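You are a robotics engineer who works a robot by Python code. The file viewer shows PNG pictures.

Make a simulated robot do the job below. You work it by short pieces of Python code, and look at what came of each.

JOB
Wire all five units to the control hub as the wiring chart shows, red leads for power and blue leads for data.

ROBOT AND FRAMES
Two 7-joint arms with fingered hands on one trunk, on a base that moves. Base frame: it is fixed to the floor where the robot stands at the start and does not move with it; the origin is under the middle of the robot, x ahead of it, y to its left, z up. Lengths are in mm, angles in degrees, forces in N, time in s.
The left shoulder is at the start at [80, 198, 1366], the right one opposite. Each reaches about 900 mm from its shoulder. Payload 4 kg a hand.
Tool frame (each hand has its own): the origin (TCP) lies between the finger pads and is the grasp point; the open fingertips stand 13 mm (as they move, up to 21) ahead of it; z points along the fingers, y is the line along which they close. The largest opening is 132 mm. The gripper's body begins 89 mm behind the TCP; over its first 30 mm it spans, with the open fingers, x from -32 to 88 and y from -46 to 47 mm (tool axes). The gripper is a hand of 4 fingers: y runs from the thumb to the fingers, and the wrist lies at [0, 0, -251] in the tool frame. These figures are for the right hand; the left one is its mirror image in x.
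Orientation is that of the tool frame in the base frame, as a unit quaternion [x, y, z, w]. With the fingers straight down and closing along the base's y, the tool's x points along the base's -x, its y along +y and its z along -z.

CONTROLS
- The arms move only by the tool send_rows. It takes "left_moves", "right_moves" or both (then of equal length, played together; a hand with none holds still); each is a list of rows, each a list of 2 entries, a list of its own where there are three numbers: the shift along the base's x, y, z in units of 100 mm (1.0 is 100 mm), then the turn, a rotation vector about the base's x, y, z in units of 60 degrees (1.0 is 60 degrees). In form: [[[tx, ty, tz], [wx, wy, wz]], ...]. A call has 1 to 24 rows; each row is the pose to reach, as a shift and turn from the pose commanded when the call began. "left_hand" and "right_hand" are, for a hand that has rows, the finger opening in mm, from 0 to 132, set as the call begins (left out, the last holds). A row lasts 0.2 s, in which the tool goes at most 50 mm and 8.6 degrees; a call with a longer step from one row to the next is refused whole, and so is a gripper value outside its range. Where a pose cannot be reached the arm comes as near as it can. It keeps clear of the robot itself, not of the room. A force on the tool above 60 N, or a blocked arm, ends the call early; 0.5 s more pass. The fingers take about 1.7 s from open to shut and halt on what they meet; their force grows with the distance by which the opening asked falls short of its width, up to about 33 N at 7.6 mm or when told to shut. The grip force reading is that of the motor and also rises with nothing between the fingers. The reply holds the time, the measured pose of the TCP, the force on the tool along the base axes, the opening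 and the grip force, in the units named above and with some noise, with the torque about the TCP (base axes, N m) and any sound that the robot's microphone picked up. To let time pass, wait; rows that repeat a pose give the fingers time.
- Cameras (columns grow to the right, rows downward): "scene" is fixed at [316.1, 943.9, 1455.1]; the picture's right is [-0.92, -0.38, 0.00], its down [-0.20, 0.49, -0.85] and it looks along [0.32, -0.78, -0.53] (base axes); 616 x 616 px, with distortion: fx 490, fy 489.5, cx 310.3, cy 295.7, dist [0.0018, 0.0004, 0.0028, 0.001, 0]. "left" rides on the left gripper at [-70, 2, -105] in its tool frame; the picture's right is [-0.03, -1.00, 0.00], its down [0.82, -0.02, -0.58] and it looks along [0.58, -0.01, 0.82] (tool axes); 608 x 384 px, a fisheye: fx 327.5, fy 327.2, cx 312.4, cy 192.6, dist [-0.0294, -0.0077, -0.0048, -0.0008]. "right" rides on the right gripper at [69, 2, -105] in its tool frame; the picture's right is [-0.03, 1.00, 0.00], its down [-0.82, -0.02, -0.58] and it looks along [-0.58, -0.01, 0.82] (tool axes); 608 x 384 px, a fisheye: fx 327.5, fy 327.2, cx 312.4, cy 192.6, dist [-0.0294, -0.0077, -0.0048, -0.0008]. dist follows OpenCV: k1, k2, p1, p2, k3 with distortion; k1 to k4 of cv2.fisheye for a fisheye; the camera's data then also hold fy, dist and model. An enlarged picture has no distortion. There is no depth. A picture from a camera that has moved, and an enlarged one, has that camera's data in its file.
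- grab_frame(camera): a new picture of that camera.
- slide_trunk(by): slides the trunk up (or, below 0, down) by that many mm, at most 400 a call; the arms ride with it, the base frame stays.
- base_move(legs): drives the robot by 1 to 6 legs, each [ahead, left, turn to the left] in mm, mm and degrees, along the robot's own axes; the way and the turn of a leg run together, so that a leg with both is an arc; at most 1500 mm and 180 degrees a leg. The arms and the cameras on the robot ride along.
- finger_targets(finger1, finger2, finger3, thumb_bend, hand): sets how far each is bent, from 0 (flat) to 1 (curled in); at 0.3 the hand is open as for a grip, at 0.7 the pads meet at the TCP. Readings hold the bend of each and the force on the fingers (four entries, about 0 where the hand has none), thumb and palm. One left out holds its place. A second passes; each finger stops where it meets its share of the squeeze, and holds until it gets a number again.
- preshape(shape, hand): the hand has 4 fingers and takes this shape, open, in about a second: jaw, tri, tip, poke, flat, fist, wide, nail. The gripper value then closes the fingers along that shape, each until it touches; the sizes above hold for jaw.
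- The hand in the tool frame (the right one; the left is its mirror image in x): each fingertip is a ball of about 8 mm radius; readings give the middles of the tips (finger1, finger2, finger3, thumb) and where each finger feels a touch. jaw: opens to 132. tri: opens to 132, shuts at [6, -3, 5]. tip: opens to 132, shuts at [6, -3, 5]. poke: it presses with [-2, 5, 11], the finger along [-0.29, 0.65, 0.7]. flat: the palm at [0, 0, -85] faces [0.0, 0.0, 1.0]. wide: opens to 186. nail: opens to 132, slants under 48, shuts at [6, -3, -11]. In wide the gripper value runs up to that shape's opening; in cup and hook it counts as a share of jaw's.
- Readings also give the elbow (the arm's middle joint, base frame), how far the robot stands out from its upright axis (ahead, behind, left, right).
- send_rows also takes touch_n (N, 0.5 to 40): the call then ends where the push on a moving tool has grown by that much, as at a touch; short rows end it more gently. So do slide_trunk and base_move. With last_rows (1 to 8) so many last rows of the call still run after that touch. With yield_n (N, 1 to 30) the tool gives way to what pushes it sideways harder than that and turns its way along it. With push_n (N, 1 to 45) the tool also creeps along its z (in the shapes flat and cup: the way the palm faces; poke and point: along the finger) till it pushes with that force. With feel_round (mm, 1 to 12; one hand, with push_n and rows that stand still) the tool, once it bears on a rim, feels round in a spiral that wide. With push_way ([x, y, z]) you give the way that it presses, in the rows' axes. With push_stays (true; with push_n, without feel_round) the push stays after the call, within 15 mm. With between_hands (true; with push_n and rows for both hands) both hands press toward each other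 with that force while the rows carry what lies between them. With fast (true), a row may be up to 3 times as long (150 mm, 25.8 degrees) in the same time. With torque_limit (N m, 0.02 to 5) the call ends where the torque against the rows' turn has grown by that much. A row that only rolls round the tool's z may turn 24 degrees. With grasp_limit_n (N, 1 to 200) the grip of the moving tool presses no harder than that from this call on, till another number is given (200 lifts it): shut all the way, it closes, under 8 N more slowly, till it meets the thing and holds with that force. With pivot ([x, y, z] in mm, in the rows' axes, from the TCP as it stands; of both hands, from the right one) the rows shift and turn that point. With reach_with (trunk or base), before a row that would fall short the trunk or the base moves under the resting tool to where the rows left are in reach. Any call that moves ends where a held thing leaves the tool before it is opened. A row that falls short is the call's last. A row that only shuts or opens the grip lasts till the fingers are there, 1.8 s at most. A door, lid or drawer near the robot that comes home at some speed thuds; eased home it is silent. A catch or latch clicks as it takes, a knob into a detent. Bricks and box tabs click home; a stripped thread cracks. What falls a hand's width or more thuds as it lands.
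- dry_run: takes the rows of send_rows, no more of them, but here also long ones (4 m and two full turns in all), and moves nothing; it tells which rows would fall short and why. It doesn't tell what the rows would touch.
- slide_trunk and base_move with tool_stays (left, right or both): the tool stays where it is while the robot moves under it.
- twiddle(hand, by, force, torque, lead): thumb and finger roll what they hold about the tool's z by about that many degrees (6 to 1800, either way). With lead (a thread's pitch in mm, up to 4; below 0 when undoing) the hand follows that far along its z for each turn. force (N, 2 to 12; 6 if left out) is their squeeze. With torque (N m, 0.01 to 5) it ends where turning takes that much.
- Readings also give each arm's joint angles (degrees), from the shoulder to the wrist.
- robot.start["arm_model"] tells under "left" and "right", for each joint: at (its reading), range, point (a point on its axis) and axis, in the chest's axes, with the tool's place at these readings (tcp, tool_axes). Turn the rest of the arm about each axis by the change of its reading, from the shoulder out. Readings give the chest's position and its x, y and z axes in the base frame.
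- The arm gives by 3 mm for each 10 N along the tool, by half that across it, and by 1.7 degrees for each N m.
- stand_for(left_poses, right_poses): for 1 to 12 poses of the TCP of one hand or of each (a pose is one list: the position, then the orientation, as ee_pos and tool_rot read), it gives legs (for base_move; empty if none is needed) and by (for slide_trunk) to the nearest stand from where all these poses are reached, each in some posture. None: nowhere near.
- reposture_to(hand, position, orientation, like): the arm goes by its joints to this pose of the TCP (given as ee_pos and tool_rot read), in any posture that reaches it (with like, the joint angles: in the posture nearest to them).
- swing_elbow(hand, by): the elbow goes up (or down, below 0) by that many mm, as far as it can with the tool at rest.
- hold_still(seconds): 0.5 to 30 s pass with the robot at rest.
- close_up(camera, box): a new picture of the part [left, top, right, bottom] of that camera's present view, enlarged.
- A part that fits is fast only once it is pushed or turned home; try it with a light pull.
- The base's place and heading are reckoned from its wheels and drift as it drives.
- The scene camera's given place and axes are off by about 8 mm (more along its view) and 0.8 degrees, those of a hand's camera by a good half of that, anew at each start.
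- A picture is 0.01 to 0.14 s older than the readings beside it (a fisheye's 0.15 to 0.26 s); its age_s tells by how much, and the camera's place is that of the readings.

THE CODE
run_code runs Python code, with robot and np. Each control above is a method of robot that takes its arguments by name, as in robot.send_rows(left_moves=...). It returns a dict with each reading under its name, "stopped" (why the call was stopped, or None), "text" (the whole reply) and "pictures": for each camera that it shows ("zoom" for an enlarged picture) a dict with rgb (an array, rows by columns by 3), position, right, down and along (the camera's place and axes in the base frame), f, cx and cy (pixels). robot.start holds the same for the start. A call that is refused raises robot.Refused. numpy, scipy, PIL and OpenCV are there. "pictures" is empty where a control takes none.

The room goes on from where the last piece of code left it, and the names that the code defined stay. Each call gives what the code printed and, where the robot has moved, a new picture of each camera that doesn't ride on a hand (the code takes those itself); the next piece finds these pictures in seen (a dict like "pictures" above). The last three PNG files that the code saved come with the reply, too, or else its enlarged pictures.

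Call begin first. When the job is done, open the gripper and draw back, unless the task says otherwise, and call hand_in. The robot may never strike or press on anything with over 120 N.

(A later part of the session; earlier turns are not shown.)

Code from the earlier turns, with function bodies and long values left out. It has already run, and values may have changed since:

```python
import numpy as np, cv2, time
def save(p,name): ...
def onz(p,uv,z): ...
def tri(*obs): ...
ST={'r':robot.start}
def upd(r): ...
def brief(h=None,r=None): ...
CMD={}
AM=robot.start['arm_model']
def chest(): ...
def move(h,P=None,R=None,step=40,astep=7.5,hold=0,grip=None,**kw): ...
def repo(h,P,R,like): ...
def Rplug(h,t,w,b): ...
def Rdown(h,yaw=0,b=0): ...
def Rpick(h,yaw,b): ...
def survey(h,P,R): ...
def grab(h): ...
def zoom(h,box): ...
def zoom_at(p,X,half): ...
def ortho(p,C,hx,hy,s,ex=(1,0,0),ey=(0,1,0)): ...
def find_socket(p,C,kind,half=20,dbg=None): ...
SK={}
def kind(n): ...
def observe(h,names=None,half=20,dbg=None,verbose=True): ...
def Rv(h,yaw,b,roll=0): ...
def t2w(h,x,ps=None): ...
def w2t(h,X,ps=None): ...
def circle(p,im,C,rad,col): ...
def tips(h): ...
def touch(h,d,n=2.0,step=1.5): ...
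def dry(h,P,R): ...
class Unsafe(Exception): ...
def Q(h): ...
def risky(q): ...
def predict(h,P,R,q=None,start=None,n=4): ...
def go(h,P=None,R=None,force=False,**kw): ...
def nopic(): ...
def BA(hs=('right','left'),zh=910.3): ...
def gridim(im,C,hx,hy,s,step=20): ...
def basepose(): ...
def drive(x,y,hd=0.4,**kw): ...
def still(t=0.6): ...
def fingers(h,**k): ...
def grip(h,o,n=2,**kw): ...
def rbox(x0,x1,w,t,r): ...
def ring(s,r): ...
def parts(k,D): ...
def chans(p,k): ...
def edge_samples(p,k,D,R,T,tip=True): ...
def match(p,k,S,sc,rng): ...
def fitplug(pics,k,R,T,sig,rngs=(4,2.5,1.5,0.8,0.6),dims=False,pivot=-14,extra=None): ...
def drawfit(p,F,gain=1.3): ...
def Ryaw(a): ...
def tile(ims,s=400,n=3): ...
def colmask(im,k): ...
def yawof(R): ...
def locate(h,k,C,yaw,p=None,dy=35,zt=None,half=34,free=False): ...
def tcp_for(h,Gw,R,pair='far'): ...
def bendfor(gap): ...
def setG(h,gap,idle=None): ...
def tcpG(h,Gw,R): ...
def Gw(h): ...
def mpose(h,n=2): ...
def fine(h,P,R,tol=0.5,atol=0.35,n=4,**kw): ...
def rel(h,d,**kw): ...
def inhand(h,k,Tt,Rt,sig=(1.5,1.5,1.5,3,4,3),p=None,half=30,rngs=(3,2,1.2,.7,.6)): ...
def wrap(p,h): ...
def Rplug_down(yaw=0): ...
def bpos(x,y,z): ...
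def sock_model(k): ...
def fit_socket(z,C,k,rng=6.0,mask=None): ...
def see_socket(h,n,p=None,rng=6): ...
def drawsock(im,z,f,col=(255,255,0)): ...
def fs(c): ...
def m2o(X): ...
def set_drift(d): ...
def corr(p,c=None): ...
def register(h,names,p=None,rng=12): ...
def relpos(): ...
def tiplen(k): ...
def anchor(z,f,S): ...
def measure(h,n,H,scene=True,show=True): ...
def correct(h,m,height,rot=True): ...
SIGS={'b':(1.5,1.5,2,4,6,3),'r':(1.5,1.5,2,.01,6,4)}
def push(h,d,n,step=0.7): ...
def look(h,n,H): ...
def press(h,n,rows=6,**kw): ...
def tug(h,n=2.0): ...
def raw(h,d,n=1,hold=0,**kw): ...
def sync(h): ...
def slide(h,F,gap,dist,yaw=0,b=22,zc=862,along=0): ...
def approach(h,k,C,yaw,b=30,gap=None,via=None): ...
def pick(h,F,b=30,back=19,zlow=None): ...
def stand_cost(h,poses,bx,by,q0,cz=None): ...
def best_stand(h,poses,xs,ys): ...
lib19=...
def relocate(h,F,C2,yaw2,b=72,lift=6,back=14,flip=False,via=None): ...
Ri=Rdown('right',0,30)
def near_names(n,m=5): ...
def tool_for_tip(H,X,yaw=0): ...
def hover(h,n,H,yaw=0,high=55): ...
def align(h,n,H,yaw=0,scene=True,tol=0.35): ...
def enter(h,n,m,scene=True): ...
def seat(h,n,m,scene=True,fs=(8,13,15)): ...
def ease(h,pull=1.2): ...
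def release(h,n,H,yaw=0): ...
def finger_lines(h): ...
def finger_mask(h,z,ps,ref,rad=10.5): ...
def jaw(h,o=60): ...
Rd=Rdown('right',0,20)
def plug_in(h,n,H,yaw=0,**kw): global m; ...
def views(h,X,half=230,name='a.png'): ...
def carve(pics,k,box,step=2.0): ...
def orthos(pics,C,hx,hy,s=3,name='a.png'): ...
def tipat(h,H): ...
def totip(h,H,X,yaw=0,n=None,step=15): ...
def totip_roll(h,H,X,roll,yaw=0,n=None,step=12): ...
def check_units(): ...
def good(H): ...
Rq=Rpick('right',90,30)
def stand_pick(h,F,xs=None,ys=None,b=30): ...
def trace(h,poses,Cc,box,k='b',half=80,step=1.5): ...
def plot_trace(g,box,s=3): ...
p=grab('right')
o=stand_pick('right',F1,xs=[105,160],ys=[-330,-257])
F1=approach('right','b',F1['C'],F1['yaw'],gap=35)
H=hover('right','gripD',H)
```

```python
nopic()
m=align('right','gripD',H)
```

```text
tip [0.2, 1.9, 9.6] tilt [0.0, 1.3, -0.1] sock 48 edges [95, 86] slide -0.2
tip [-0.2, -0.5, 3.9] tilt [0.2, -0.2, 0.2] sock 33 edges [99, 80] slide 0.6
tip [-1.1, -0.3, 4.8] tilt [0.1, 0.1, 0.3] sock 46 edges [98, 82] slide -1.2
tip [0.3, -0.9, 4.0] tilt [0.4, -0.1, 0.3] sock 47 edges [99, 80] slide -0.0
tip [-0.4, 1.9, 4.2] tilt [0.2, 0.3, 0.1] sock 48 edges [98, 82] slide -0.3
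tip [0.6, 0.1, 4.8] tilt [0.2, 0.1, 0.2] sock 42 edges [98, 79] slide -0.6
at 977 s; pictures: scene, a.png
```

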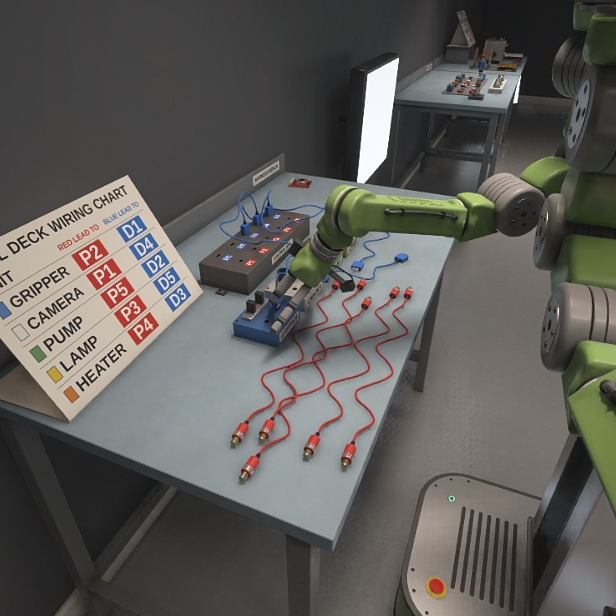

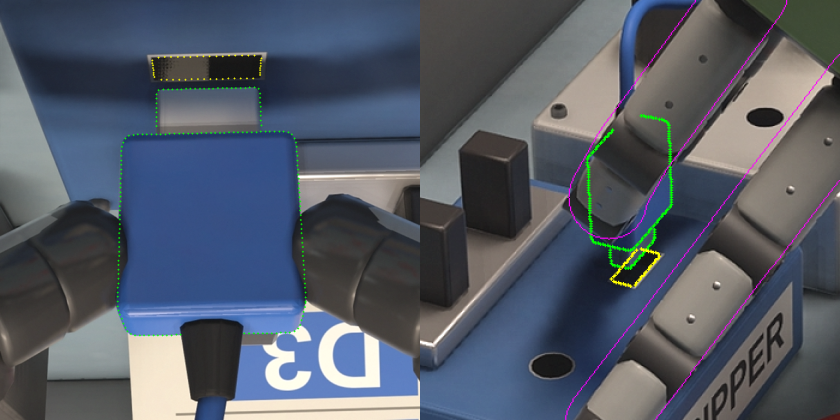

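```python
nopic()
m=enter('right','gripD',m); H=seat('right','gripD',m); release('right','gripD',H)
```

```text
down True [-0.1, 1.2, 0.3]
press 3 None [ 0.3  0.  -0.4] [-0.6, 1.3, 3.5] [0.0, 12.0, 11.4, 0.1] []
tip [0.1, -0.1, -1.8] tilt [0.7, 1.3, 0.3] sock 30 edges [98, 77] slide 0.8
press 8 [0.2, 0.2, 7.3] [] None
tip [-0.3, 0.1, -3.7] tilt [0.5, 1.9, 0.7] sock 32 edges [98, 69] slide -4.4
press 13 [-0.3, -1.3, 9.3] ['heard: snap'] None
inhand G@ [-16.5  -0.1   1.6] b 31.0 side 0.3 dx [-0.7  0.3  0.8  0.2  2.2  0.3  0. ] fit 90 97 0.02
shoulder above top [ 0.6 -0.5  0.5]
ease [(8.99, 897.9), (3.77, 898.2), (-1.7, 900.0)]
inhand G@ [-17.9   0.    2.4] b 32.1 side 0.9 dx [ 1.5 -0.1 -0.8  0.1 -1.  -0.6  0. ] fit 92 97 0.02
shoulder above top [ 0.1 -1.4 -0.2]
at 998 s; pictures: scene, a.png
```

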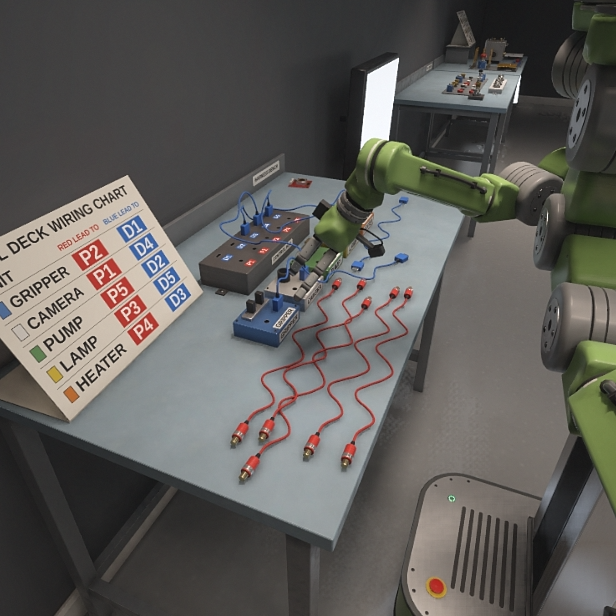

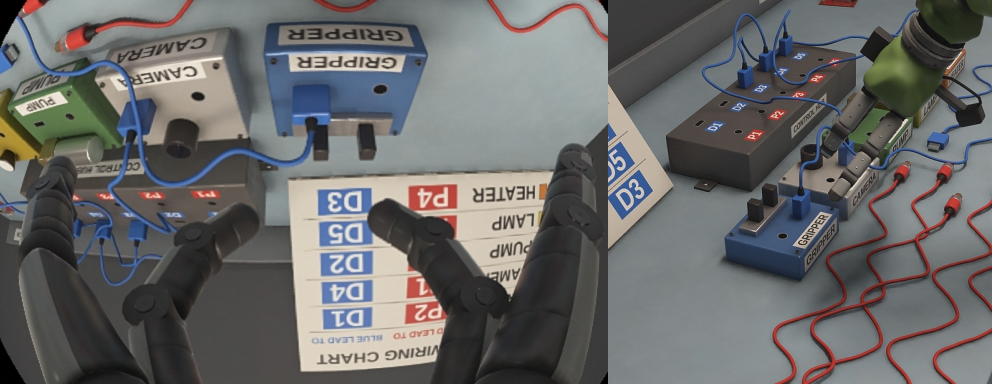

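```python
nopic()
rel('right',(-30,0,30))
s=grab('scene'); C=onz(s,(401,258),857); print(C)
F1=locate('scene','b',C,-125,s,dy=45,half=110)
save(tile([zoom_at(s,(560,-100,860),200)['rgb'],drawfit(F1['p'],F1)],450),'a.png')
o=stand_pick('right',F1)
```

```text
[ 528.49 -183.1   857.  ]
plug b C [ 528.  -183.8  856.5] yaw -108.7 fit 143 161 0.1 score 0.79
1.4 120 215.8727679891985 [[0, -21, 72, 36, -10, -132, -120], [0, -16, 66, 28, -13, -123, -117]]
3.0 120 315.8727679891985 [[14, -18, 72, 32, -23, -112, -138], [14, -12, 65, 24, -27, -105, -133]]
at 999 s; pictures: scene, a.png
```

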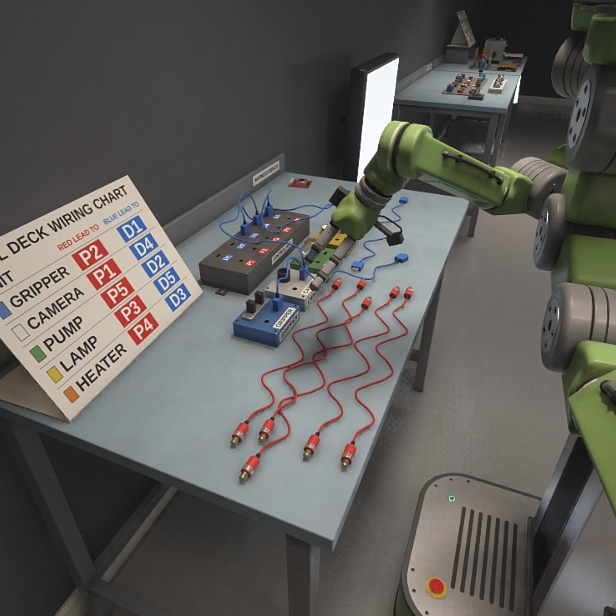

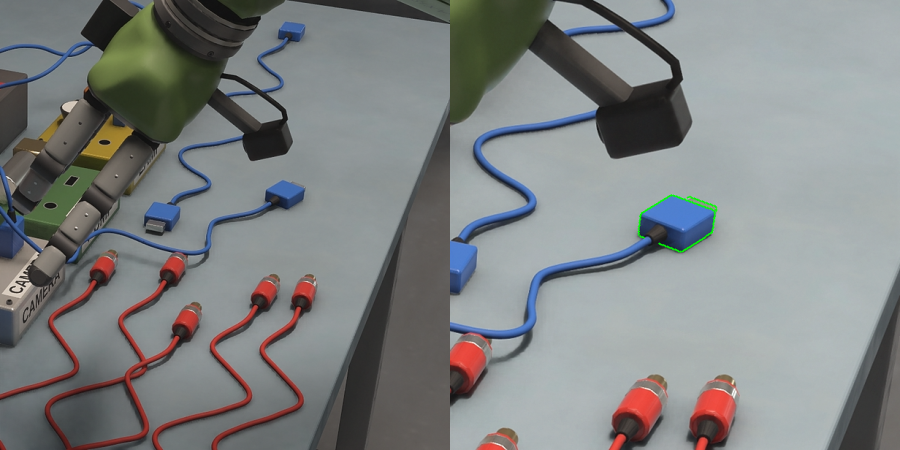

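```python
nopic()
go('right',(620,-60,1030),Rdown('right',0,10))
drive(120,216)
F1=approach('right','b',F1['C'],F1['yaw'],gap=35); brief('right')
H=pick('right',F1,back=21); good(H)
rel('right',(20,40,130),step=25)
go('right',tcpG('right',(660,110,1080),Ri),Ri,step=25)
go('right',tcpG('right',(740,200,1080),Ri),Ri,step=25)
drive(190,130); still(); brief('right')
p=grab('right'); H=inhand('right','b',H['Tt'],H['Rt'],sig=SIGS['b'],p=p); register('right',['P1','D1','P2','D2'],p,14); views('right',(820,80,980),250)
```

```text
base [109.9, 212.7, 1.6] None
plug b C [ 527.1 -186.2  856.5] yaw -109.9 fit 147 148 0.06 score 0.92
right t 1009.4 pos [526.2, -185.2, 933.6] z [-0.281, -0.819, -0.5] y [-0.946, 0.325, -0.001] F [-0.8, 0.0, 0.2] T [0.0, 0.0, -0.02] open 186.6 gf 0.1 ff [0.1, 0.0, 0.1, 0.0, 0.0, 0.1] J [1.6, -17.0, 59.6, 48.4, -7.9, -135.8, -120.3] stop None
plug b C [ 527.5 -186.5  856.5] yaw -109.9 fit 148 148 0.03 score 0.93
corr [ -0.    0.9 -15.2]
plug b C [ 528.4 -187.5  857.1] yaw -109.9 fit 149 149 0.01 score 0.94
touched False Gz 858.5 G in plug [-20.3   0.1   2.5] [0.1, 0.0, 0.1, 0.0]
forces [0.0, 11.0, 11.1, 0.0] [[-17.5, 18.2, 3.1], [-18.2, -17.9, 3.6]]
inhand G@ [-17.9   0.3   1.5] b 28.7 side 0.8 dx [-2.5 -0.2  1.  -0.7  0.6 -0.8  0. ] fit 100 100 0.01
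inhand G@ [-17.9   0.3   1.4] b 28.1 side 0.8 dx [ 0.  -0.   0.1  0.   0.6 -0.   0. ] fit 101 101 0.01
Traceback (most recent call last):
  File "code106", line 8, in <module>
    go('right',tcpG('right',(660,110,1080),Ri),Ri,step=25)
    ~~^^^^^^^^^^^^^^^^^^^^^^^^^^^^^^^^^^^^^^^^^^^^^^^^^^^^
Unsafe: [([-4.0, -15.0, 92.0, 23.0, 23.0, -161.0, -87.0], 0), ([-4.0, -13.0, 92.0, 25.0, 34.0, -161.0, -75.0], 14), ([-5.0, -15.0, 92.0, 33.0, 44.0, -161.0, -62.0], 17), ([-6.0, -19.0, 92.0, 44.0, 53.0, -161.0, -48.0], 7), ([-7.0, -24.0, 92.0, 54.0, 51.0, -151.0, -43.0], 0), ([-10.0, -28.0, 87.0, 67.0, 44.0, -137.0, -40.0], 0), ([-14.0, -31.0, 81.0, 78.0, 34.0, -122.0, -36.0], 0)]
at 1022 s; pictures: scene, a.png
```

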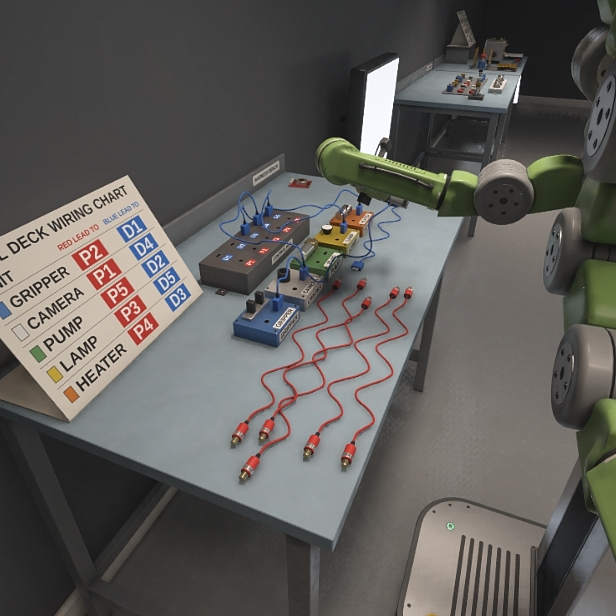

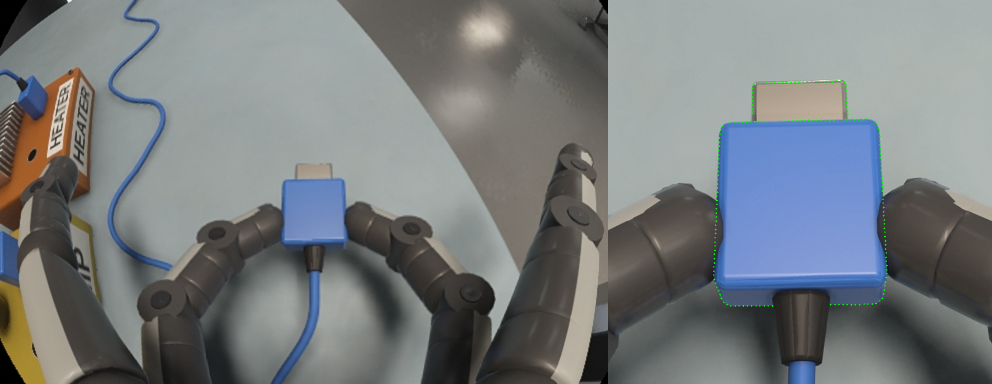

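```python
nopic()
def via_go(h,Gt,Rt_,cands,step=25):
    for Gv,Rv_ in cands:
        a=predict(h,tcpG(h,Gv,Rv_),Rv_); b=predict(h,tcpG(h,Gt,Rt_),Rt_,q=a[-1][0],start=(tcpG(h,Gv,Rv_),Rv_))
        rg=np.array(AM[h]['range']); mg=min(np.minimum(q-rg[:,0],rg[:,1]-q)[4:].min() for q,e in a+b)
        ok=all(e<1 and not risky(q) for q,e in a+b) and mg>6; print(Gv,ok,round(mg))
        if ok: go(h,tcpG(h,Gv,Rv_),Rv_,step=step); go(h,tcpG(h,Gt,Rt_),Rt_,step=step); return
    raise Unsafe('no via')
via_go('right',(700,110,1070),Ri,[((640,-130,1010),Rdown('right',0,30)),((630,-110,1010),Rpick('right',-70,45)),((640,-130,1000),Rpick('right',-70,60))])
go('right',tcpG('right',(750,200,1080),Ri),Ri,step=25)
drive(190,130); still(); brief('right')
p=grab('right'); H=inhand('right','b',H['Tt'],H['Rt'],sig=SIGS['b'],p=p); register('right',['P1','D1','P2','D2'],p,14); views('right',(820,80,980),250)
```

```text
(640, -130, 1010) False 5
(630, -110, 1010) False 4
(640, -130, 1000) False 3
Traceback (most recent call last):
  File "code107", line 10, in <module>
    via_go('right',(700,110,1070),Ri,[((640,-130,1010),Rdown('right',0,30)),((630,-110,1010),Rpick('right',-70,45)),((640,-130,1000),Rpick('right',-70,60))])
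    ~~~~~~^^^^^^^^^^^^^^^^^^^^^^^^^^^^^^^^^^^^^^^^^^^^^^^^^^^^^^^^^^^^^^^^^^^^^^^^^^^^^^^^^^^^^^^^^^^^^^^^^^^^^^^^^^^^^^^^^^^^^^^^^^^^^^^^^^^^^^^^^^^^^^^^^^^
  File "code107", line 9, in via_go
    raise Unsafe('no via')
Unsafe: no via
at 1022 s; pictures: none, as the robot has not moved
```

```python
nopic()
def trunk(z,stay=None):
    by=z-ST['r']['chest position'][2]; kw=dict(tool_stays=stay) if stay else {}
    r=upd(robot.slide_trunk(by=float(by),**kw)); CMD.clear(); print('chest',r['chest position'],r['stopped'])
print(ST['r']['chest position'],ST['r']['trunk travel left (down, up)'])
trunk(1420,'right'); brief('right'); sync('right')
via_go('right',(700,110,1070),Ri,[((640,-130,1010),Rdown('right',0,30)),((630,-110,1010),Rpick('right',-70,45)),((640,-130,1000),Rpick('right',-70,60))])
go('right',tcpG('right',(750,200,1080),Ri),Ri,step=25)
trunk(1345,'right')
drive(190,130); still(); brief('right')
p=grab('right'); H=inhand('right','b',H['Tt'],H['Rt'],sig=SIGS['b'],p=p); register('right',['P1','D1','P2','D2'],p,14); views('right',(820,80,980),250)
```

```text
[116.0, 217.7, 1361.3] [-754.0, 86.0]
chest [115.0, 217.3, 1412.2] None
right t 1023.8 pos [549.1, -142.4, 1043.8] z [-0.292, -0.813, -0.503] y [-0.942, 0.336, 0.003] F [-0.3, 0.1, -0.1] T [0.02, 0.01, -0.03] open 185.5 gf 11.3 ff [0.0, 11.0, 11.0, 0.0, 0.0, 0.1] J [-4.1, -14.6, 69.7, 39.1, 3.7, -150.6, -108.3] stop None
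(640, -130, 1010) False 15
(630, -110, 1010) False 6
(640, -130, 1000) False 3
Traceback (most recent call last):
  File "code108", line 8, in <module>
    via_go('right',(700,110,1070),Ri,[((640,-130,1010),Rdown('right',0,30)),((630,-110,1010),Rpick('right',-70,45)),((640,-130,1000),Rpick('right',-70,60))])
    ~~~~~~^^^^^^^^^^^^^^^^^^^^^^^^^^^^^^^^^^^^^^^^^^^^^^^^^^^^^^^^^^^^^^^^^^^^^^^^^^^^^^^^^^^^^^^^^^^^^^^^^^^^^^^^^^^^^^^^^^^^^^^^^^^^^^^^^^^^^^^^^^^^^^^^^^^
  File "code107", line 9, in via_go
    raise Unsafe('no via')
Unsafe: no via
at 1024 s; pictures: scene
```

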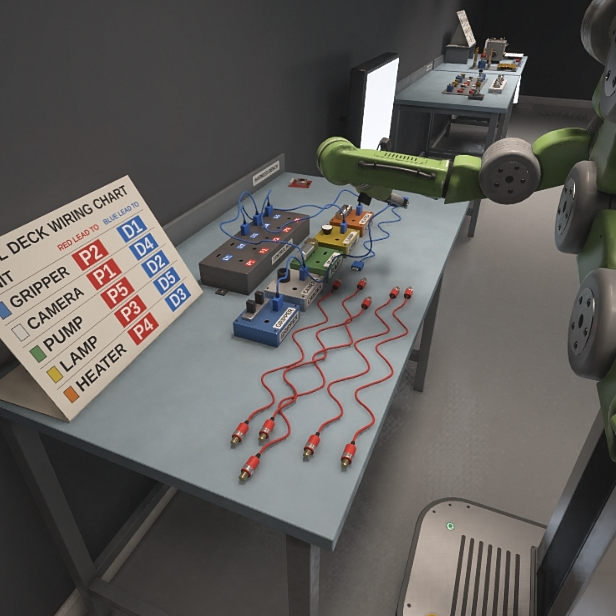

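```python
nopic()
via_go('right',(720,110,1060),Ri,[((690,-40,1020),Ri),((700,-80,1020),Ri),((700,0,1010),Ri)])
go('right',tcpG('right',(750,200,1080),Ri),Ri,step=25)
trunk(1345,'right')
drive(190,130); still(); brief('right')
p=grab('right'); H=inhand('right','b',H['Tt'],H['Rt'],sig=SIGS['b'],p=p); register('right',['P1','D1','P2','D2'],p,14); views('right',(820,80,980),250)
```

```text
(690, -40, 1020) False 13
(700, -80, 1020) False 14
(700, 0, 1010) True 13
chest [116.2, 217.5, 1347.6] None
base [194.6, 136.1, 1.4] None
right t 1036.9 pos [810.5, 117.7, 1074.1] z [0.5, -0.001, -0.866] y [0.004, 1.0, 0.001] F [-0.4, 0.5, -0.3] T [-0.03, 0.03, 0.02] open 185.5 gf 11.0 ff [0.0, 11.0, 11.1, 0.1, 0.0, 0.0] J [-22.2, -4.3, 79.2, 44.7, 24.8, -111.7, -32.9] stop None
inhand G@ [-18.4  -0.    1.7] b 31.4 side 1.2 dx [ 0.6  0.3 -0.3 -0.6 -3.3 -0.5  0. ] fit 100 101 0.02
drift [ 2.96 -2.06  0.33] ['P1', 'D1', 'P2', 'D2'] res 0.15
at 1037 s; pictures: scene, a.png
```

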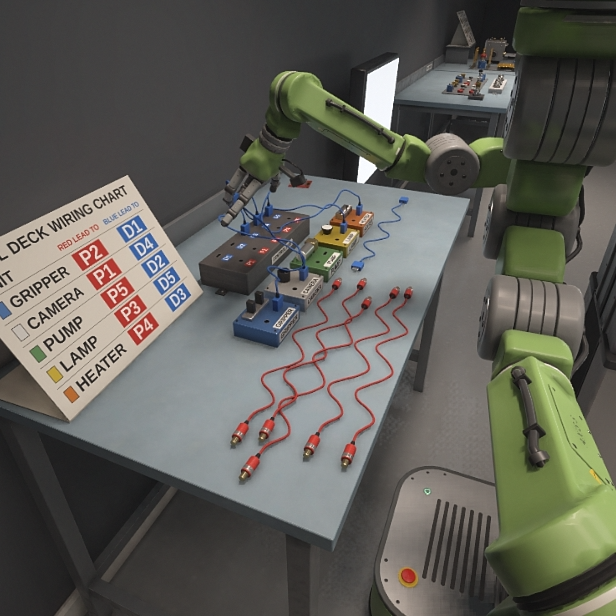

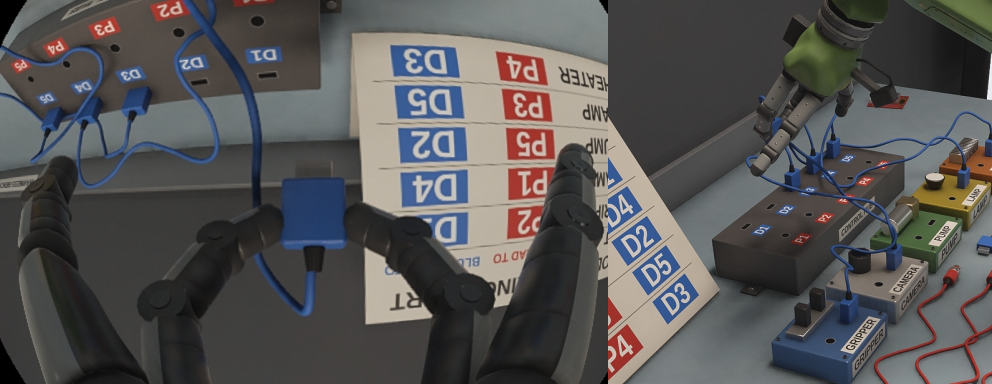

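```python
nopic()
s=grab('scene'); print(onz(p,(352,33),850),tri((p,(352,33)),(s,(203,292))),tri((p,(366,323)),(s,(127,175))))
save(zoom_at(s,(760,80,950),140),'a.png')
```

```text
[911.34 158.4  850.  ] (array([907.81, 157.72, 855.07]), [0.24, 0.24]) (array([1058.02,  165.41, 1114.34]), [0.69, 0.69])
at 1037 s; pictures: a.png
```

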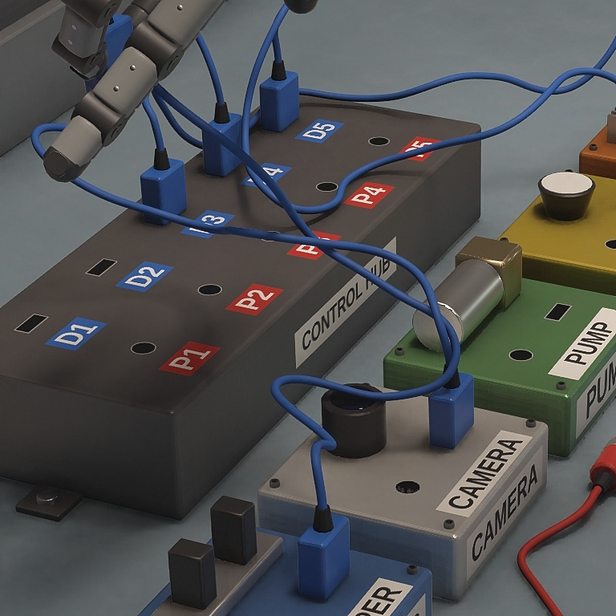

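```python
nopic()
drive(20,70); still(); views('right',(720,80,980),170,'b.png')
drive(-50,200); still(); views('right',(680,130,980),200,'c.png'); brief('right')
```

```text
base [18.2, 70.4, 1.5] None
base [-52.3, 197.9, 1.4] None
right t 1042.2 pos [566.7, 179.9, 1074.7] z [0.5, -0.001, -0.866] y [0.004, 1.0, 0.001] F [0.9, 0.7, 0.1] T [0.0, 0.02, 0.03] open 185.5 gf 10.9 ff [0.0, 11.0, 11.0, 0.1, 0.0, 0.0] J [-22.2, -4.3, 79.2, 44.7, 24.8, -111.7, -32.9] stop None
at 1042 s; pictures: scene, b.png, c.png
```

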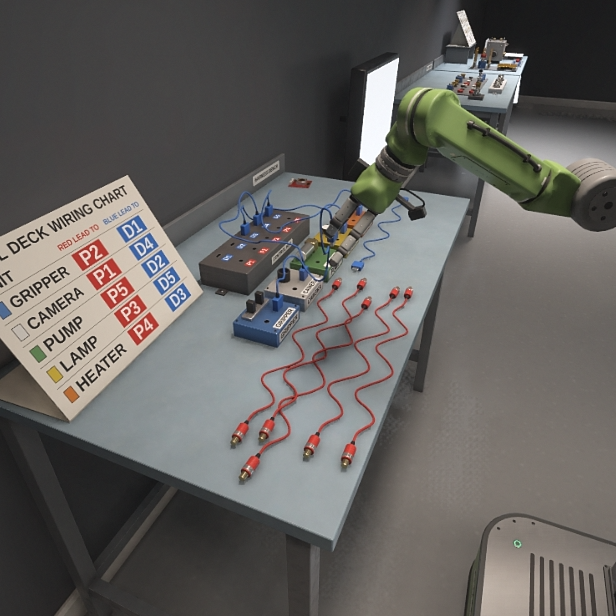

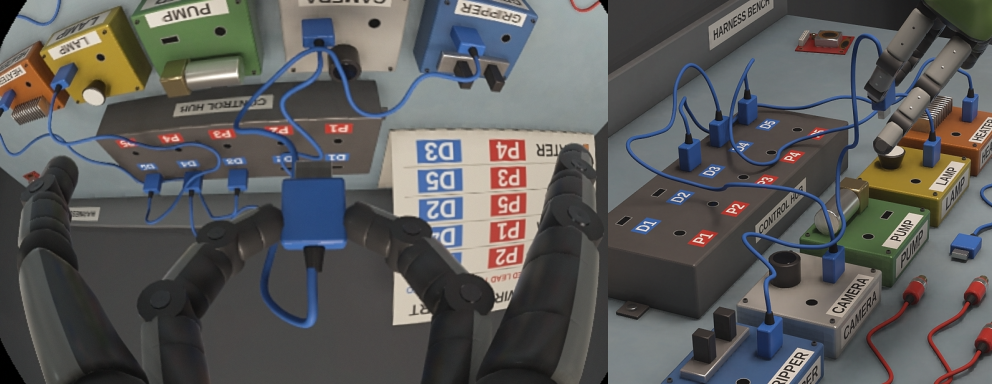

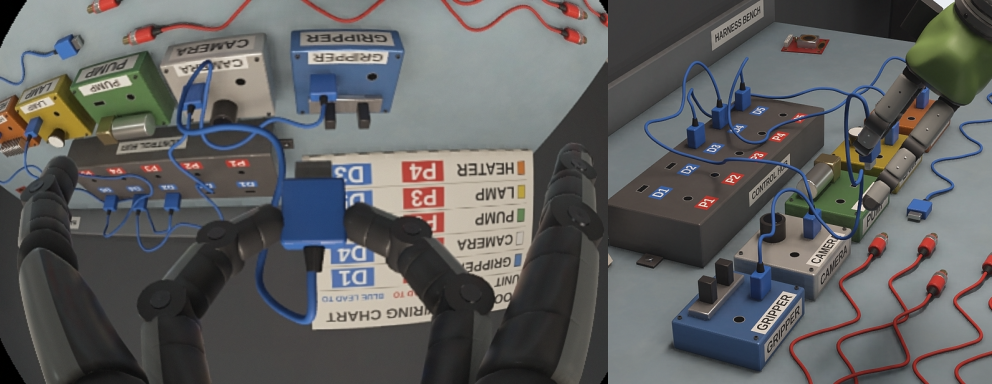

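```python
nopic()
sync('right'); rel('right',(0,130,15),step=25)
drive(130,150); still(); views('right',(760,180,980),200,'b.png')
sync('right'); go('right',tcpG('right',(800,200,1070),Ri),Ri,step=20)
drive(190,110); still(); p=grab('right'); register('right',['P1','D1','P2','D2'],p,14)
H=hover('right','D1',H); brief('right')
```

```text
base [129.4, 149.5, 1.3] None
base [191.0, 112.9, 1.1] None
drift [ 0.74 -2.65  0.28] ['P1', 'D1', 'P2'] res 0.75
inhand G@ [-18.2   0.2   1.7] b 34.2 side 0.9 dx [-0.1 -0.2 -0.   0.5 -2.8  0.3  0. ] fit 99 100 0.02
drift [ 1.39 -5.04  0.28] ['D1'] res 0.0
right t 1055.1 pos [874.9, 77.4, 988.2] z [0.525, -0.029, -0.851] y [0.021, 1.0, -0.021] F [0.0, 0.6, -0.4] T [-0.03, 0.01, 0.01] open 185.5 gf 10.8 ff [0.1, 11.0, 11.0, 0.0, 0.0, 0.0] J [-18.5, 9.2, 59.7, 36.4, 14.7, -90.4, -42.8] stop None
at 1055 s; pictures: scene, b.png, a.png
```

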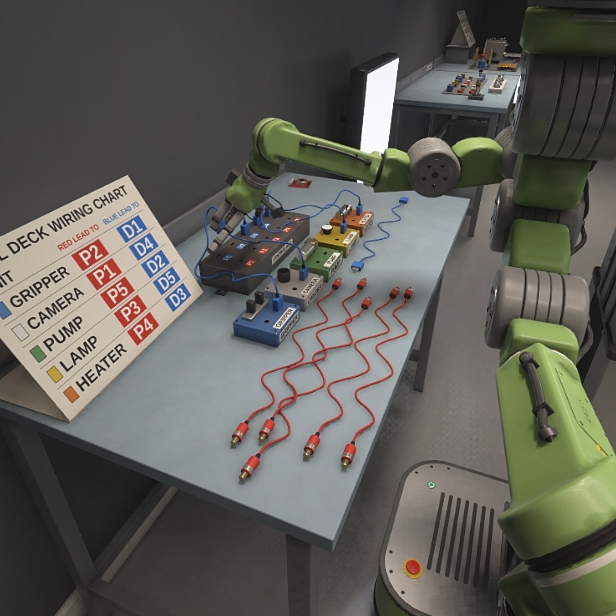

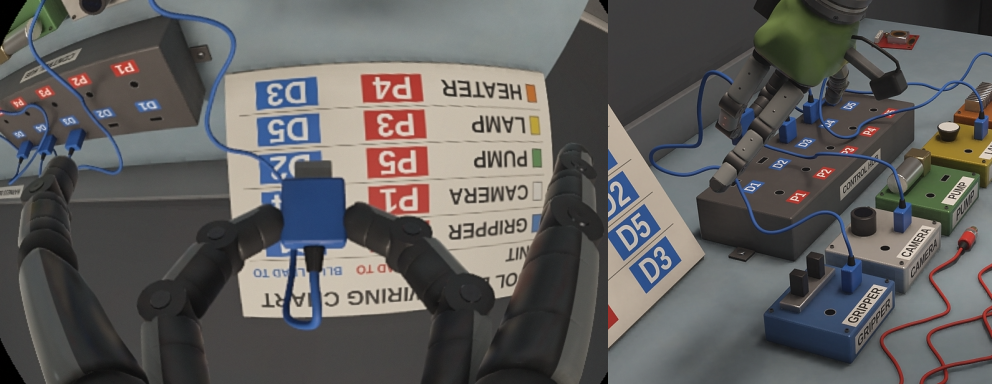

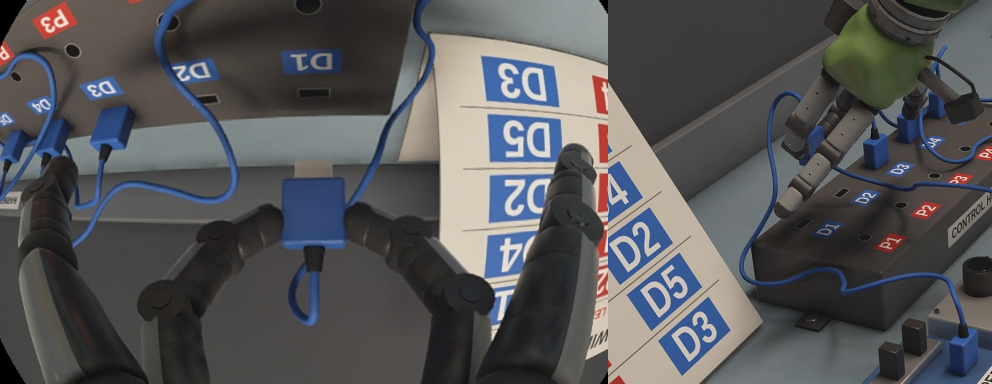

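```python
nopic()
H=plug_in('right','D1',H)
```

```text
tip [0.5, -4.1, 10.3] tilt [0.1, 1.7, -0.1] sock 48 edges [94, 34] slide -3.8
tip [0.2, 0.2, 3.8] tilt [-0.4, -0.3, -0.9] sock 48 edges [94, 42] slide -3.4
down True [0.1, 0.7, 0.6]
press 3 None [-1.6 -1.2 -2.2] [0.0, 0.4, 2.4] [0.0, 11.6, 11.0, 0.1] []
tip [0.1, 0.7, -1.5] tilt [0.6, 0.8, 0.2] sock 28 edges [92, 45] slide -2.1
press 8 [-1.0, -1.5, 6.5] [] None
tip [-0.0, 0.3, -3.7] tilt [-0.2, -0.5, -0.2] sock 32 edges [93, 44] slide -2.5
press 13 [-0.9, -0.3, 8.2] ['heard: snap'] None
inhand G@ [-15.8  -0.5   1. ] b 34.9 side 1.5 dx [-0.9  0.2  0.4 -0.3  0.5 -0.7  0. ] fit 82 87 0.01
shoulder above top [1.2 1.7 0.6]
ease [(9.06, 919.2), (3.25, 919.8), (0.34, 920.2), (-2.21, 920.6)]
inhand G@ [-17.5  -0.3   1.5] b 35.8 side 1.4 dx [ 1.7 -0.2 -0.5  0.1 -0.9  0.1  0. ] fit 98 101 0.02
shoulder above top [-0.   0.7 -0.3]
at 1081 s; pictures: scene, a.png
```

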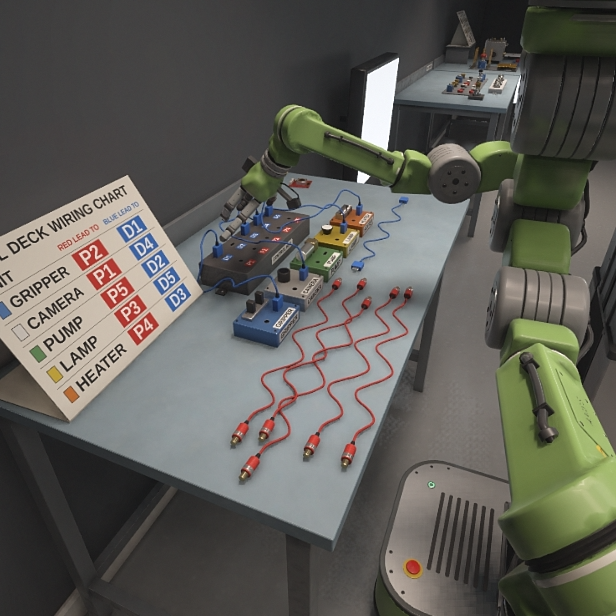

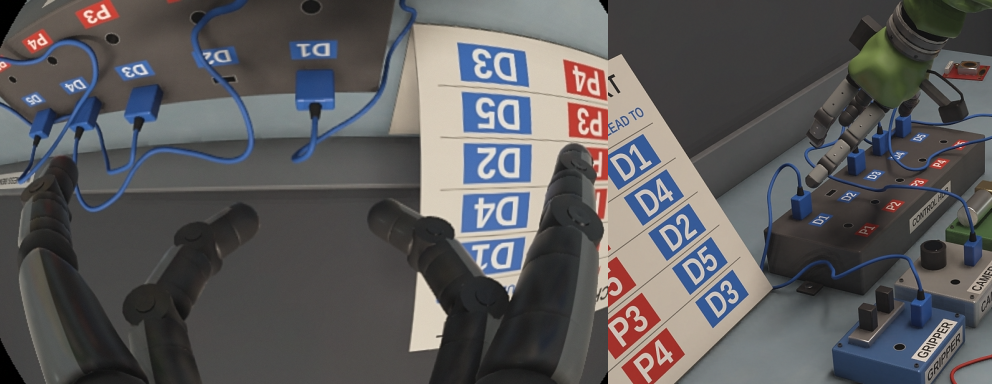

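```python
nopic()
rel('right',(-50,0,40),step=15,touch_n=3); jaw('right'); go('right',(730,100,1070),Rd)
drive(160,-220)
Rs=Rdown('right',0,-6)
go('right',tcpG('right',(640,-100,935),Rs),Rs); still(); brief('right')
p=grab('right'); save(p,'a.png'); register('right',['pumpD','pumpP','lampP'],p,10)
F1=locate('right','b',(618,-99),90,p); print(SK['pumpD'])
z=zoom_at(p,(640,-90,865),55); C=(640,-95,885.7); save(gridim(ortho(z,C,45,50,4)[0],C,45,50,4,10),'b.png')
```

```text
base [153.1, -224.8, 0.8] None
right t 1093.1 pos [620.5, -103.2, 939.6] z [-0.102, -0.0, -0.995] y [-0.004, 1.0, 0.0] F [-0.7, -0.6, 0.2] T [0.0, 0.0, 0.0] open 59.9 gf 0.0 ff [0.0, 0.1, 0.0, 0.0, 0.0, 0.1] J [-36.8, 13.1, 65.8, 19.0, 49.6, -128.3, -5.8] stop None
drift [ 0.52 -1.86  0.22] ['pumpD', 'lampP'] res 0.12
plug b C [ 616.5 -101.1  856.5] yaw 90.2 fit 161 161 0.06 score 0.97
[696.88 -79.27 885.62]
at 1093 s; pictures: scene, a.png, b.png
```

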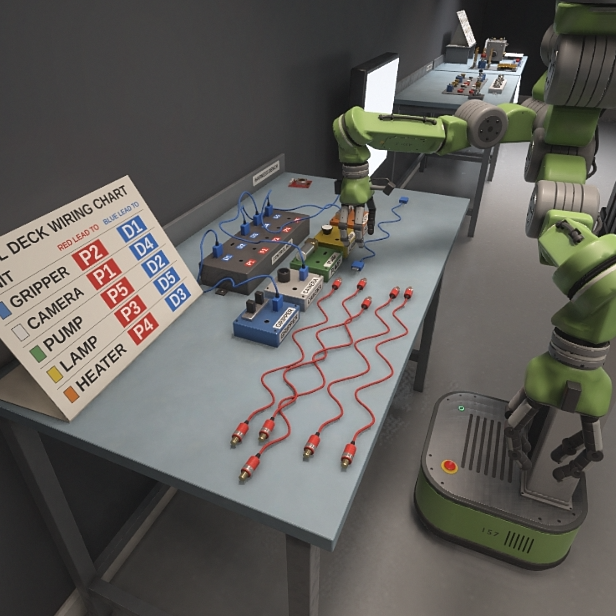

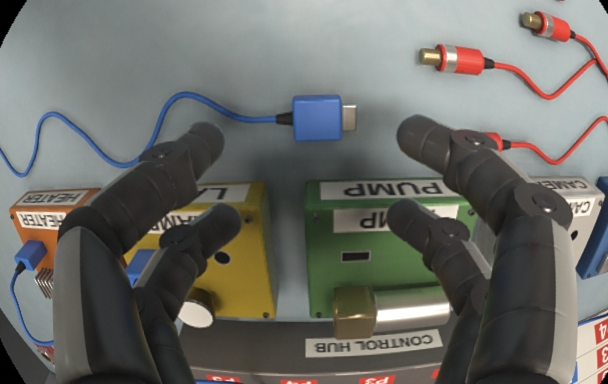

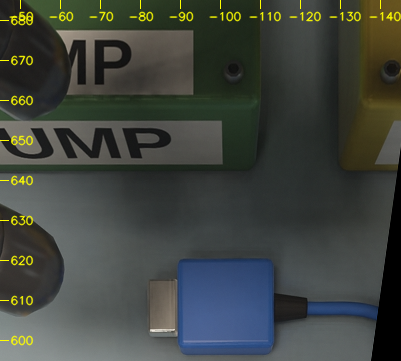

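```python
nopic()
fingers('right',finger2=0.69,finger3=0.69,finger1=0.47,thumb_bend=0.47); sync('right'); print(ST['r']['right_fingertips'])
go('right',tcpG('right',(640.5,-105,900),Rs),Rs,step=15); still(); print(Gw('right'))
r=touch('right',(640.5-Gw('right')[0],0,863-Gw('right')[2]),n=2,step=1.6); print(r['stopped'],Gw('right'))
if not r['stopped']:
    r=touch('right',(-78,0,0),n=4,step=3.3); print(r['stopped'],Gw('right'))
raw('right',(2,0,8),n=2); sync('right'); rel('right',(0,0,55),step=20); setG('right',60); sync('right')
p=grab('right'); save(p,'a.png'); F1=locate('right','b',(542,-104),110,p)
o=stand_pick('right',F1,xs=[153,200],ys=[-330,-280,-225])
```

```text
[[17.9, 45.0, 5.4], [-17.4, 10.0, 5.9], [-18.3, -10.6, 4.6], [17.7, -45.8, 5.0]]
[ 641.72 -105.58  901.52]
None [ 640.12 -105.48  863.62]
None [ 563.04 -104.78  865.05]
plug b C [ 543.6 -102.3  856.5] yaw 118.9 fit 129 134 0.06 score 0.94
10.4 200 -225 [[-20, -25, 88, 17, 96, -113, 24], [-20, -19, 75, 17, 94, -109, 17]]
13.4 200 -280 [[-27, -17, 82, 17, 93, -106, 25], [-27, -12, 70, 15, 92, -101, 17]]
at 1111 s; pictures: scene, a.png
```

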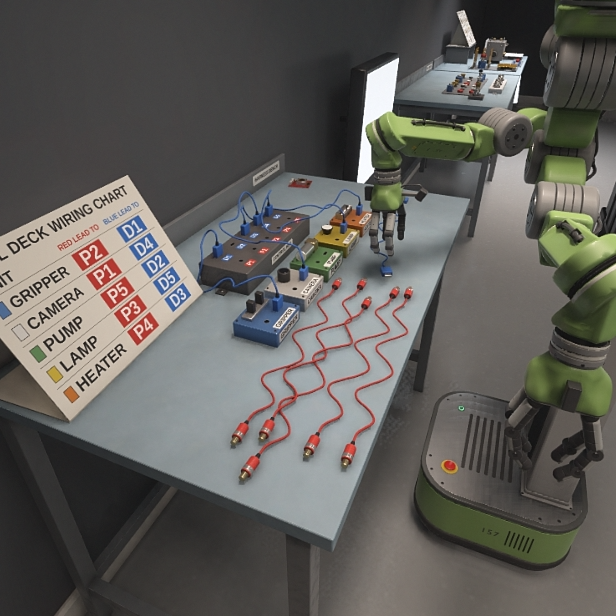

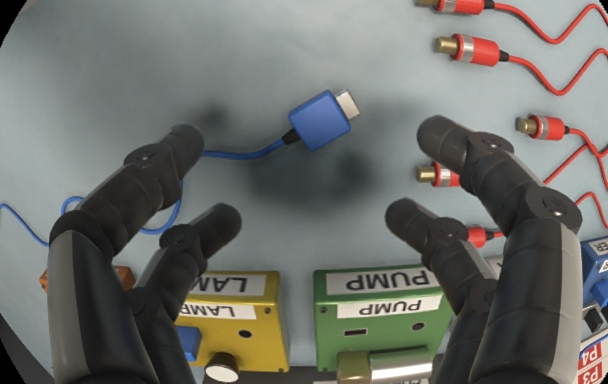

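```python
nopic()
lib19=lib19.replace("r=touch(h,(0,0,-lift+0.5),n=1.8,step=max(1,lift/20))","""
    if lift>12: rel(h,(0,0,-(lift-10)),step=12); still(0.5); lift=Gw(h)[2]-z
    r=touch(h,(0,0,-lift+0.5),n=1.8,step=1)""").replace("    \n    if lift>12","    if lift>12")
open('lib19.py','w').write(lib19); exec(lib19)
rel('right',(-40,0,10))
F1=relocate('right',F1,(500,-92),95,lift=100); brief('right')
o=stand_pick('right',F1,xs=[100,153],ys=[-330,-280,-225])
```

```text
plug b C [ 542.3 -101.5  856.5] yaw 119.0 fit 126 127 0.02 score 0.94
Gz 860.9
[0.0, 10.9, 10.8, 0.1] [[-18.4, 18.0, 2.2], [-18.3, -17.7, 3.7]]
plug b C [502.1 -93.2 856.5] yaw 94.9 fit 127 127 0.07 score 0.91
right t 1138.4 pos [501.0, -74.8, 913.2] z [-0.029, 0.308, -0.951] y [0.996, 0.086, -0.002] F [-1.2, -0.3, 0.3] T [-0.02, 0.02, -0.04] open 185.8 gf 0.0 ff [0.0, 0.0, 0.1, 0.0, 0.0, 0.0] J [-43.7, -31.1, 88.2, 45.9, 50.0, -111.2, 77.6] stop None
0.9 100 -225 [[-19, -30, 71, 53, 88, -96, 40], [-19, -27, 66, 46, 87, -90, 29]]
1.0 153 -280 [[-31, -36, 70, 60, 80, -84, 42], [-31, -32, 66, 52, 81, -78, 32]]
at 1138 s; pictures: scene, a.png
```

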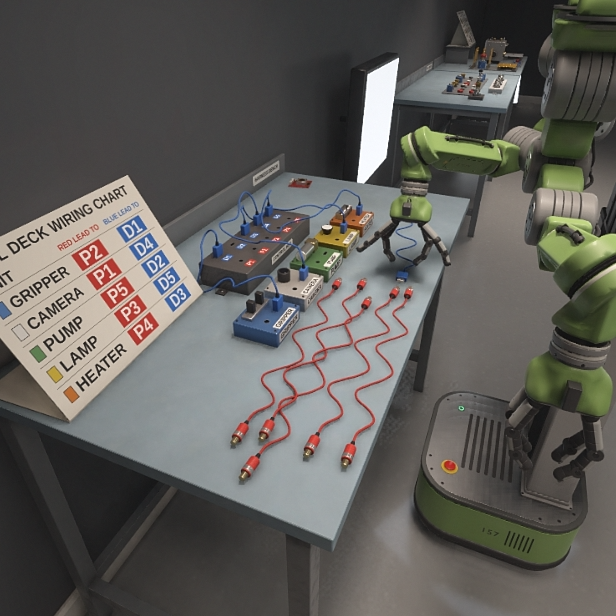

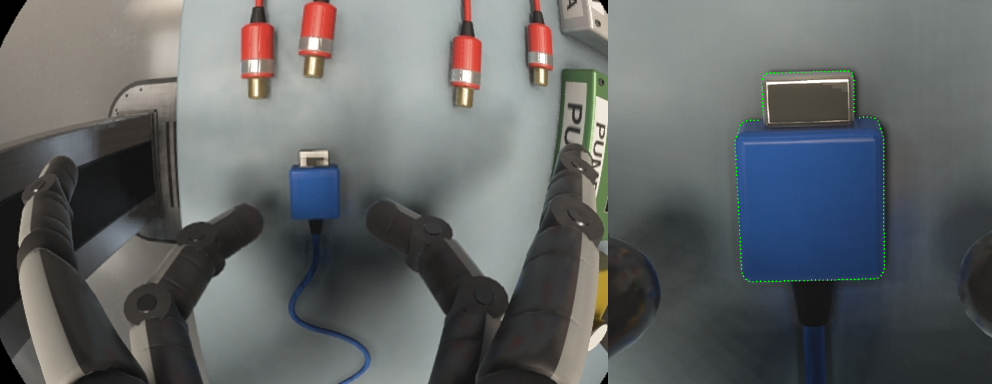

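```python
nopic()
rel('right',(0,0,30)); drive(80,-280)
F1=approach('right','b',F1['C'],F1['yaw'],gap=35); brief('right')
H=pick('right',F1,back=21); good(H)
go('right',tcpG('right',(480,-90,945),Rq),Rq,step=20)
drive(80,-120); sync('right')
go('right',tcpG('right',(625,-60,1005),Ri),Ri,step=25)
H=hover('right','pumpD',H); brief('right')
```

```text
base [80.0, -282.6, 1.0] None
plug b C [502.  -95.  856.5] yaw 94.9 fit 146 147 0.08 score 0.87
right t 1144.4 pos [505.4, -90.7, 933.1] z [-0.078, 0.861, -0.503] y [0.996, 0.086, -0.006] F [-0.9, -0.6, -0.2] T [-0.03, 0.01, 0.02] open 185.8 gf 0.0 ff [0.0, 0.1, 0.0, 0.1, 0.0, 0.0] J [-24.0, -20.5, 69.2, 43.9, 83.7, -88.6, 38.9] stop None
plug b C [502.2 -94.3 856.5] yaw 94.8 fit 147 148 0.02 score 0.92
corr [ -0.7   2.3 -14.9]
plug b C [501.9 -93.3 857.8] yaw 94.9 fit 149 149 0.01 score 0.93
touched False Gz 859.1 G in plug [-20.3  -0.6   2.3] [0.1, 0.0, 0.0, 0.0]
forces [0.0, 10.5, 10.4, 0.0] [[-18.4, 17.8, 2.8], [-18.5, -17.8, 2.9]]
inhand G@ [-17.9   0.2   1.3] b 28.5 side -0.0 dx [-2.4 -0.8  1.  -0.2  0.5 -0.1  0. ] fit 100 100 0.01
inhand G@ [-18.1   0.2   1.3] b 27.6 side -0.0 dx [ 0.1  0.   0.  -0.1  0.9 -0.   0. ] fit 100 100 0.01
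base [80.9, -118.1, 0.9] None
inhand G@ [-18.3   0.2   1.3] b 28.8 side 0.1 dx [ 0.2 -0.  -0.   0.4 -1.2 -0.1  0. ] fit 98 98 0.02
drift [-1.72 -2.42  0.26] ['pumpD', 'pumpP', 'lampP'] res 0.27
right t 1165.6 pos [663.4, -75.2, 962.8] z [0.466, -0.002, -0.885] y [0.002, 1.0, -0.001] F [-0.8, 0.7, -1.0] T [0.02, -0.01, -0.01] open 185.9 gf 10.5 ff [0.0, 10.7, 10.6, 0.0, 0.1, 0.0] J [-30.8, -1.9, 59.9, 55.7, 20.8, -108.8, -26.0] stop None
at 1166 s; pictures: scene, a.png
```

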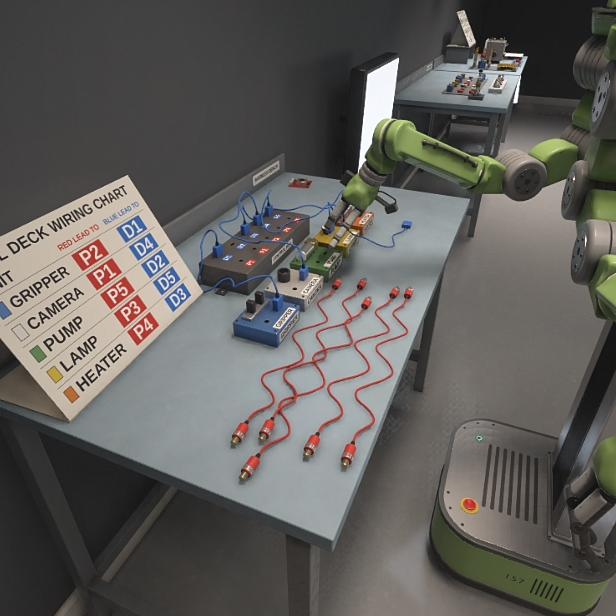

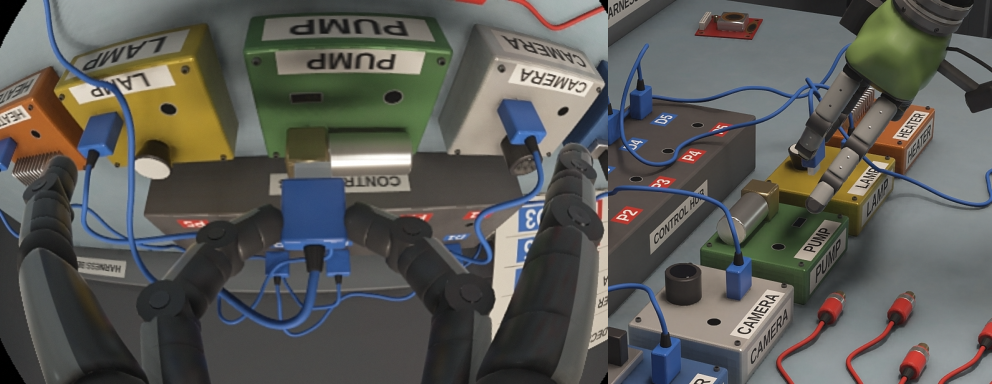

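```python
nopic()
H=plug_in('right','pumpD',H)
rel('right',(-30,0,30),touch_n=3)
s=grab('scene'); C=onz(s,(406,225),857); print(C)
F1=locate('scene','b',C,-100,s,dy=45,half=110)
save(tile([zoom_at(s,(600,-280,860),200)['rgb'],drawfit(F1['p'],F1)],400),'b.png')
o=stand_pick('right',F1)
```

```text
tip [-2.2, -3.4, 9.6] tilt [0.5, 2.5, 0.2] sock 48 edges [100, 93] slide -1.8
tip [-0.1, -0.2, 4.4] tilt [-0.3, 0.3, -0.2] sock 48 edges [101, 88] slide -1.3
down True [0.6, 0.5, 1.3]
press 3 None [ 0.   0.5 -0.5] [-0.6, -0.5, 2.3] [0.0, 10.8, 11.9, 0.1] []
tip [0.6, 0.1, -1.8] tilt [-1.1, -4.5, -0.2] sock 32 edges [100, 79] slide -0.1
press 8 [-0.3, -0.6, 7.5] [] None
tip [0.0, 0.3, -3.6] tilt [-0.4, -1.2, 0.0] sock 31 edges [99, 79] slide -0.9
press 13 [-0.4, -1.6, 10.2] ['heard: snap'] None
inhand G@ [-16.   -0.1   0.9] b 31.0 side 0.4 dx [-0.9 -0.   0.6  0.1 -0.5 -0.3  0. ] fit 103 103 0.02
shoulder above top [1.  1.3 1.5]
ease [(8.04, 898.5), (3.4, 898.2), (0.72, 899.6), (-2.05, 900.1)]
inhand G@ [-17.6   0.1   1.5] b 32.0 side 1.0 dx [ 1.6 -0.2 -0.6 -0.2 -1.  -0.7  0. ] fit 99 99 0.02
shoulder above top [1.5 0.3 1.1]
[ 561.95 -392.09  857.  ]
plug b C [ 560.7 -396.3  856.5] yaw -87.1 fit 128 153 0.08 score 0.77
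0.6 60 -85.85301545004774 [[-14, -14, 66, 40, -16, -125, -133], [-14, -10, 61, 32, -19, -117, -129]]
1.5 0 -85.85301545004774 [[-12, 4, 54, 31, -18, -120, -134], [-12, 9, 48, 23, -22, -113, -129]]
at 1192 s; pictures: scene, a.png, b.png
```

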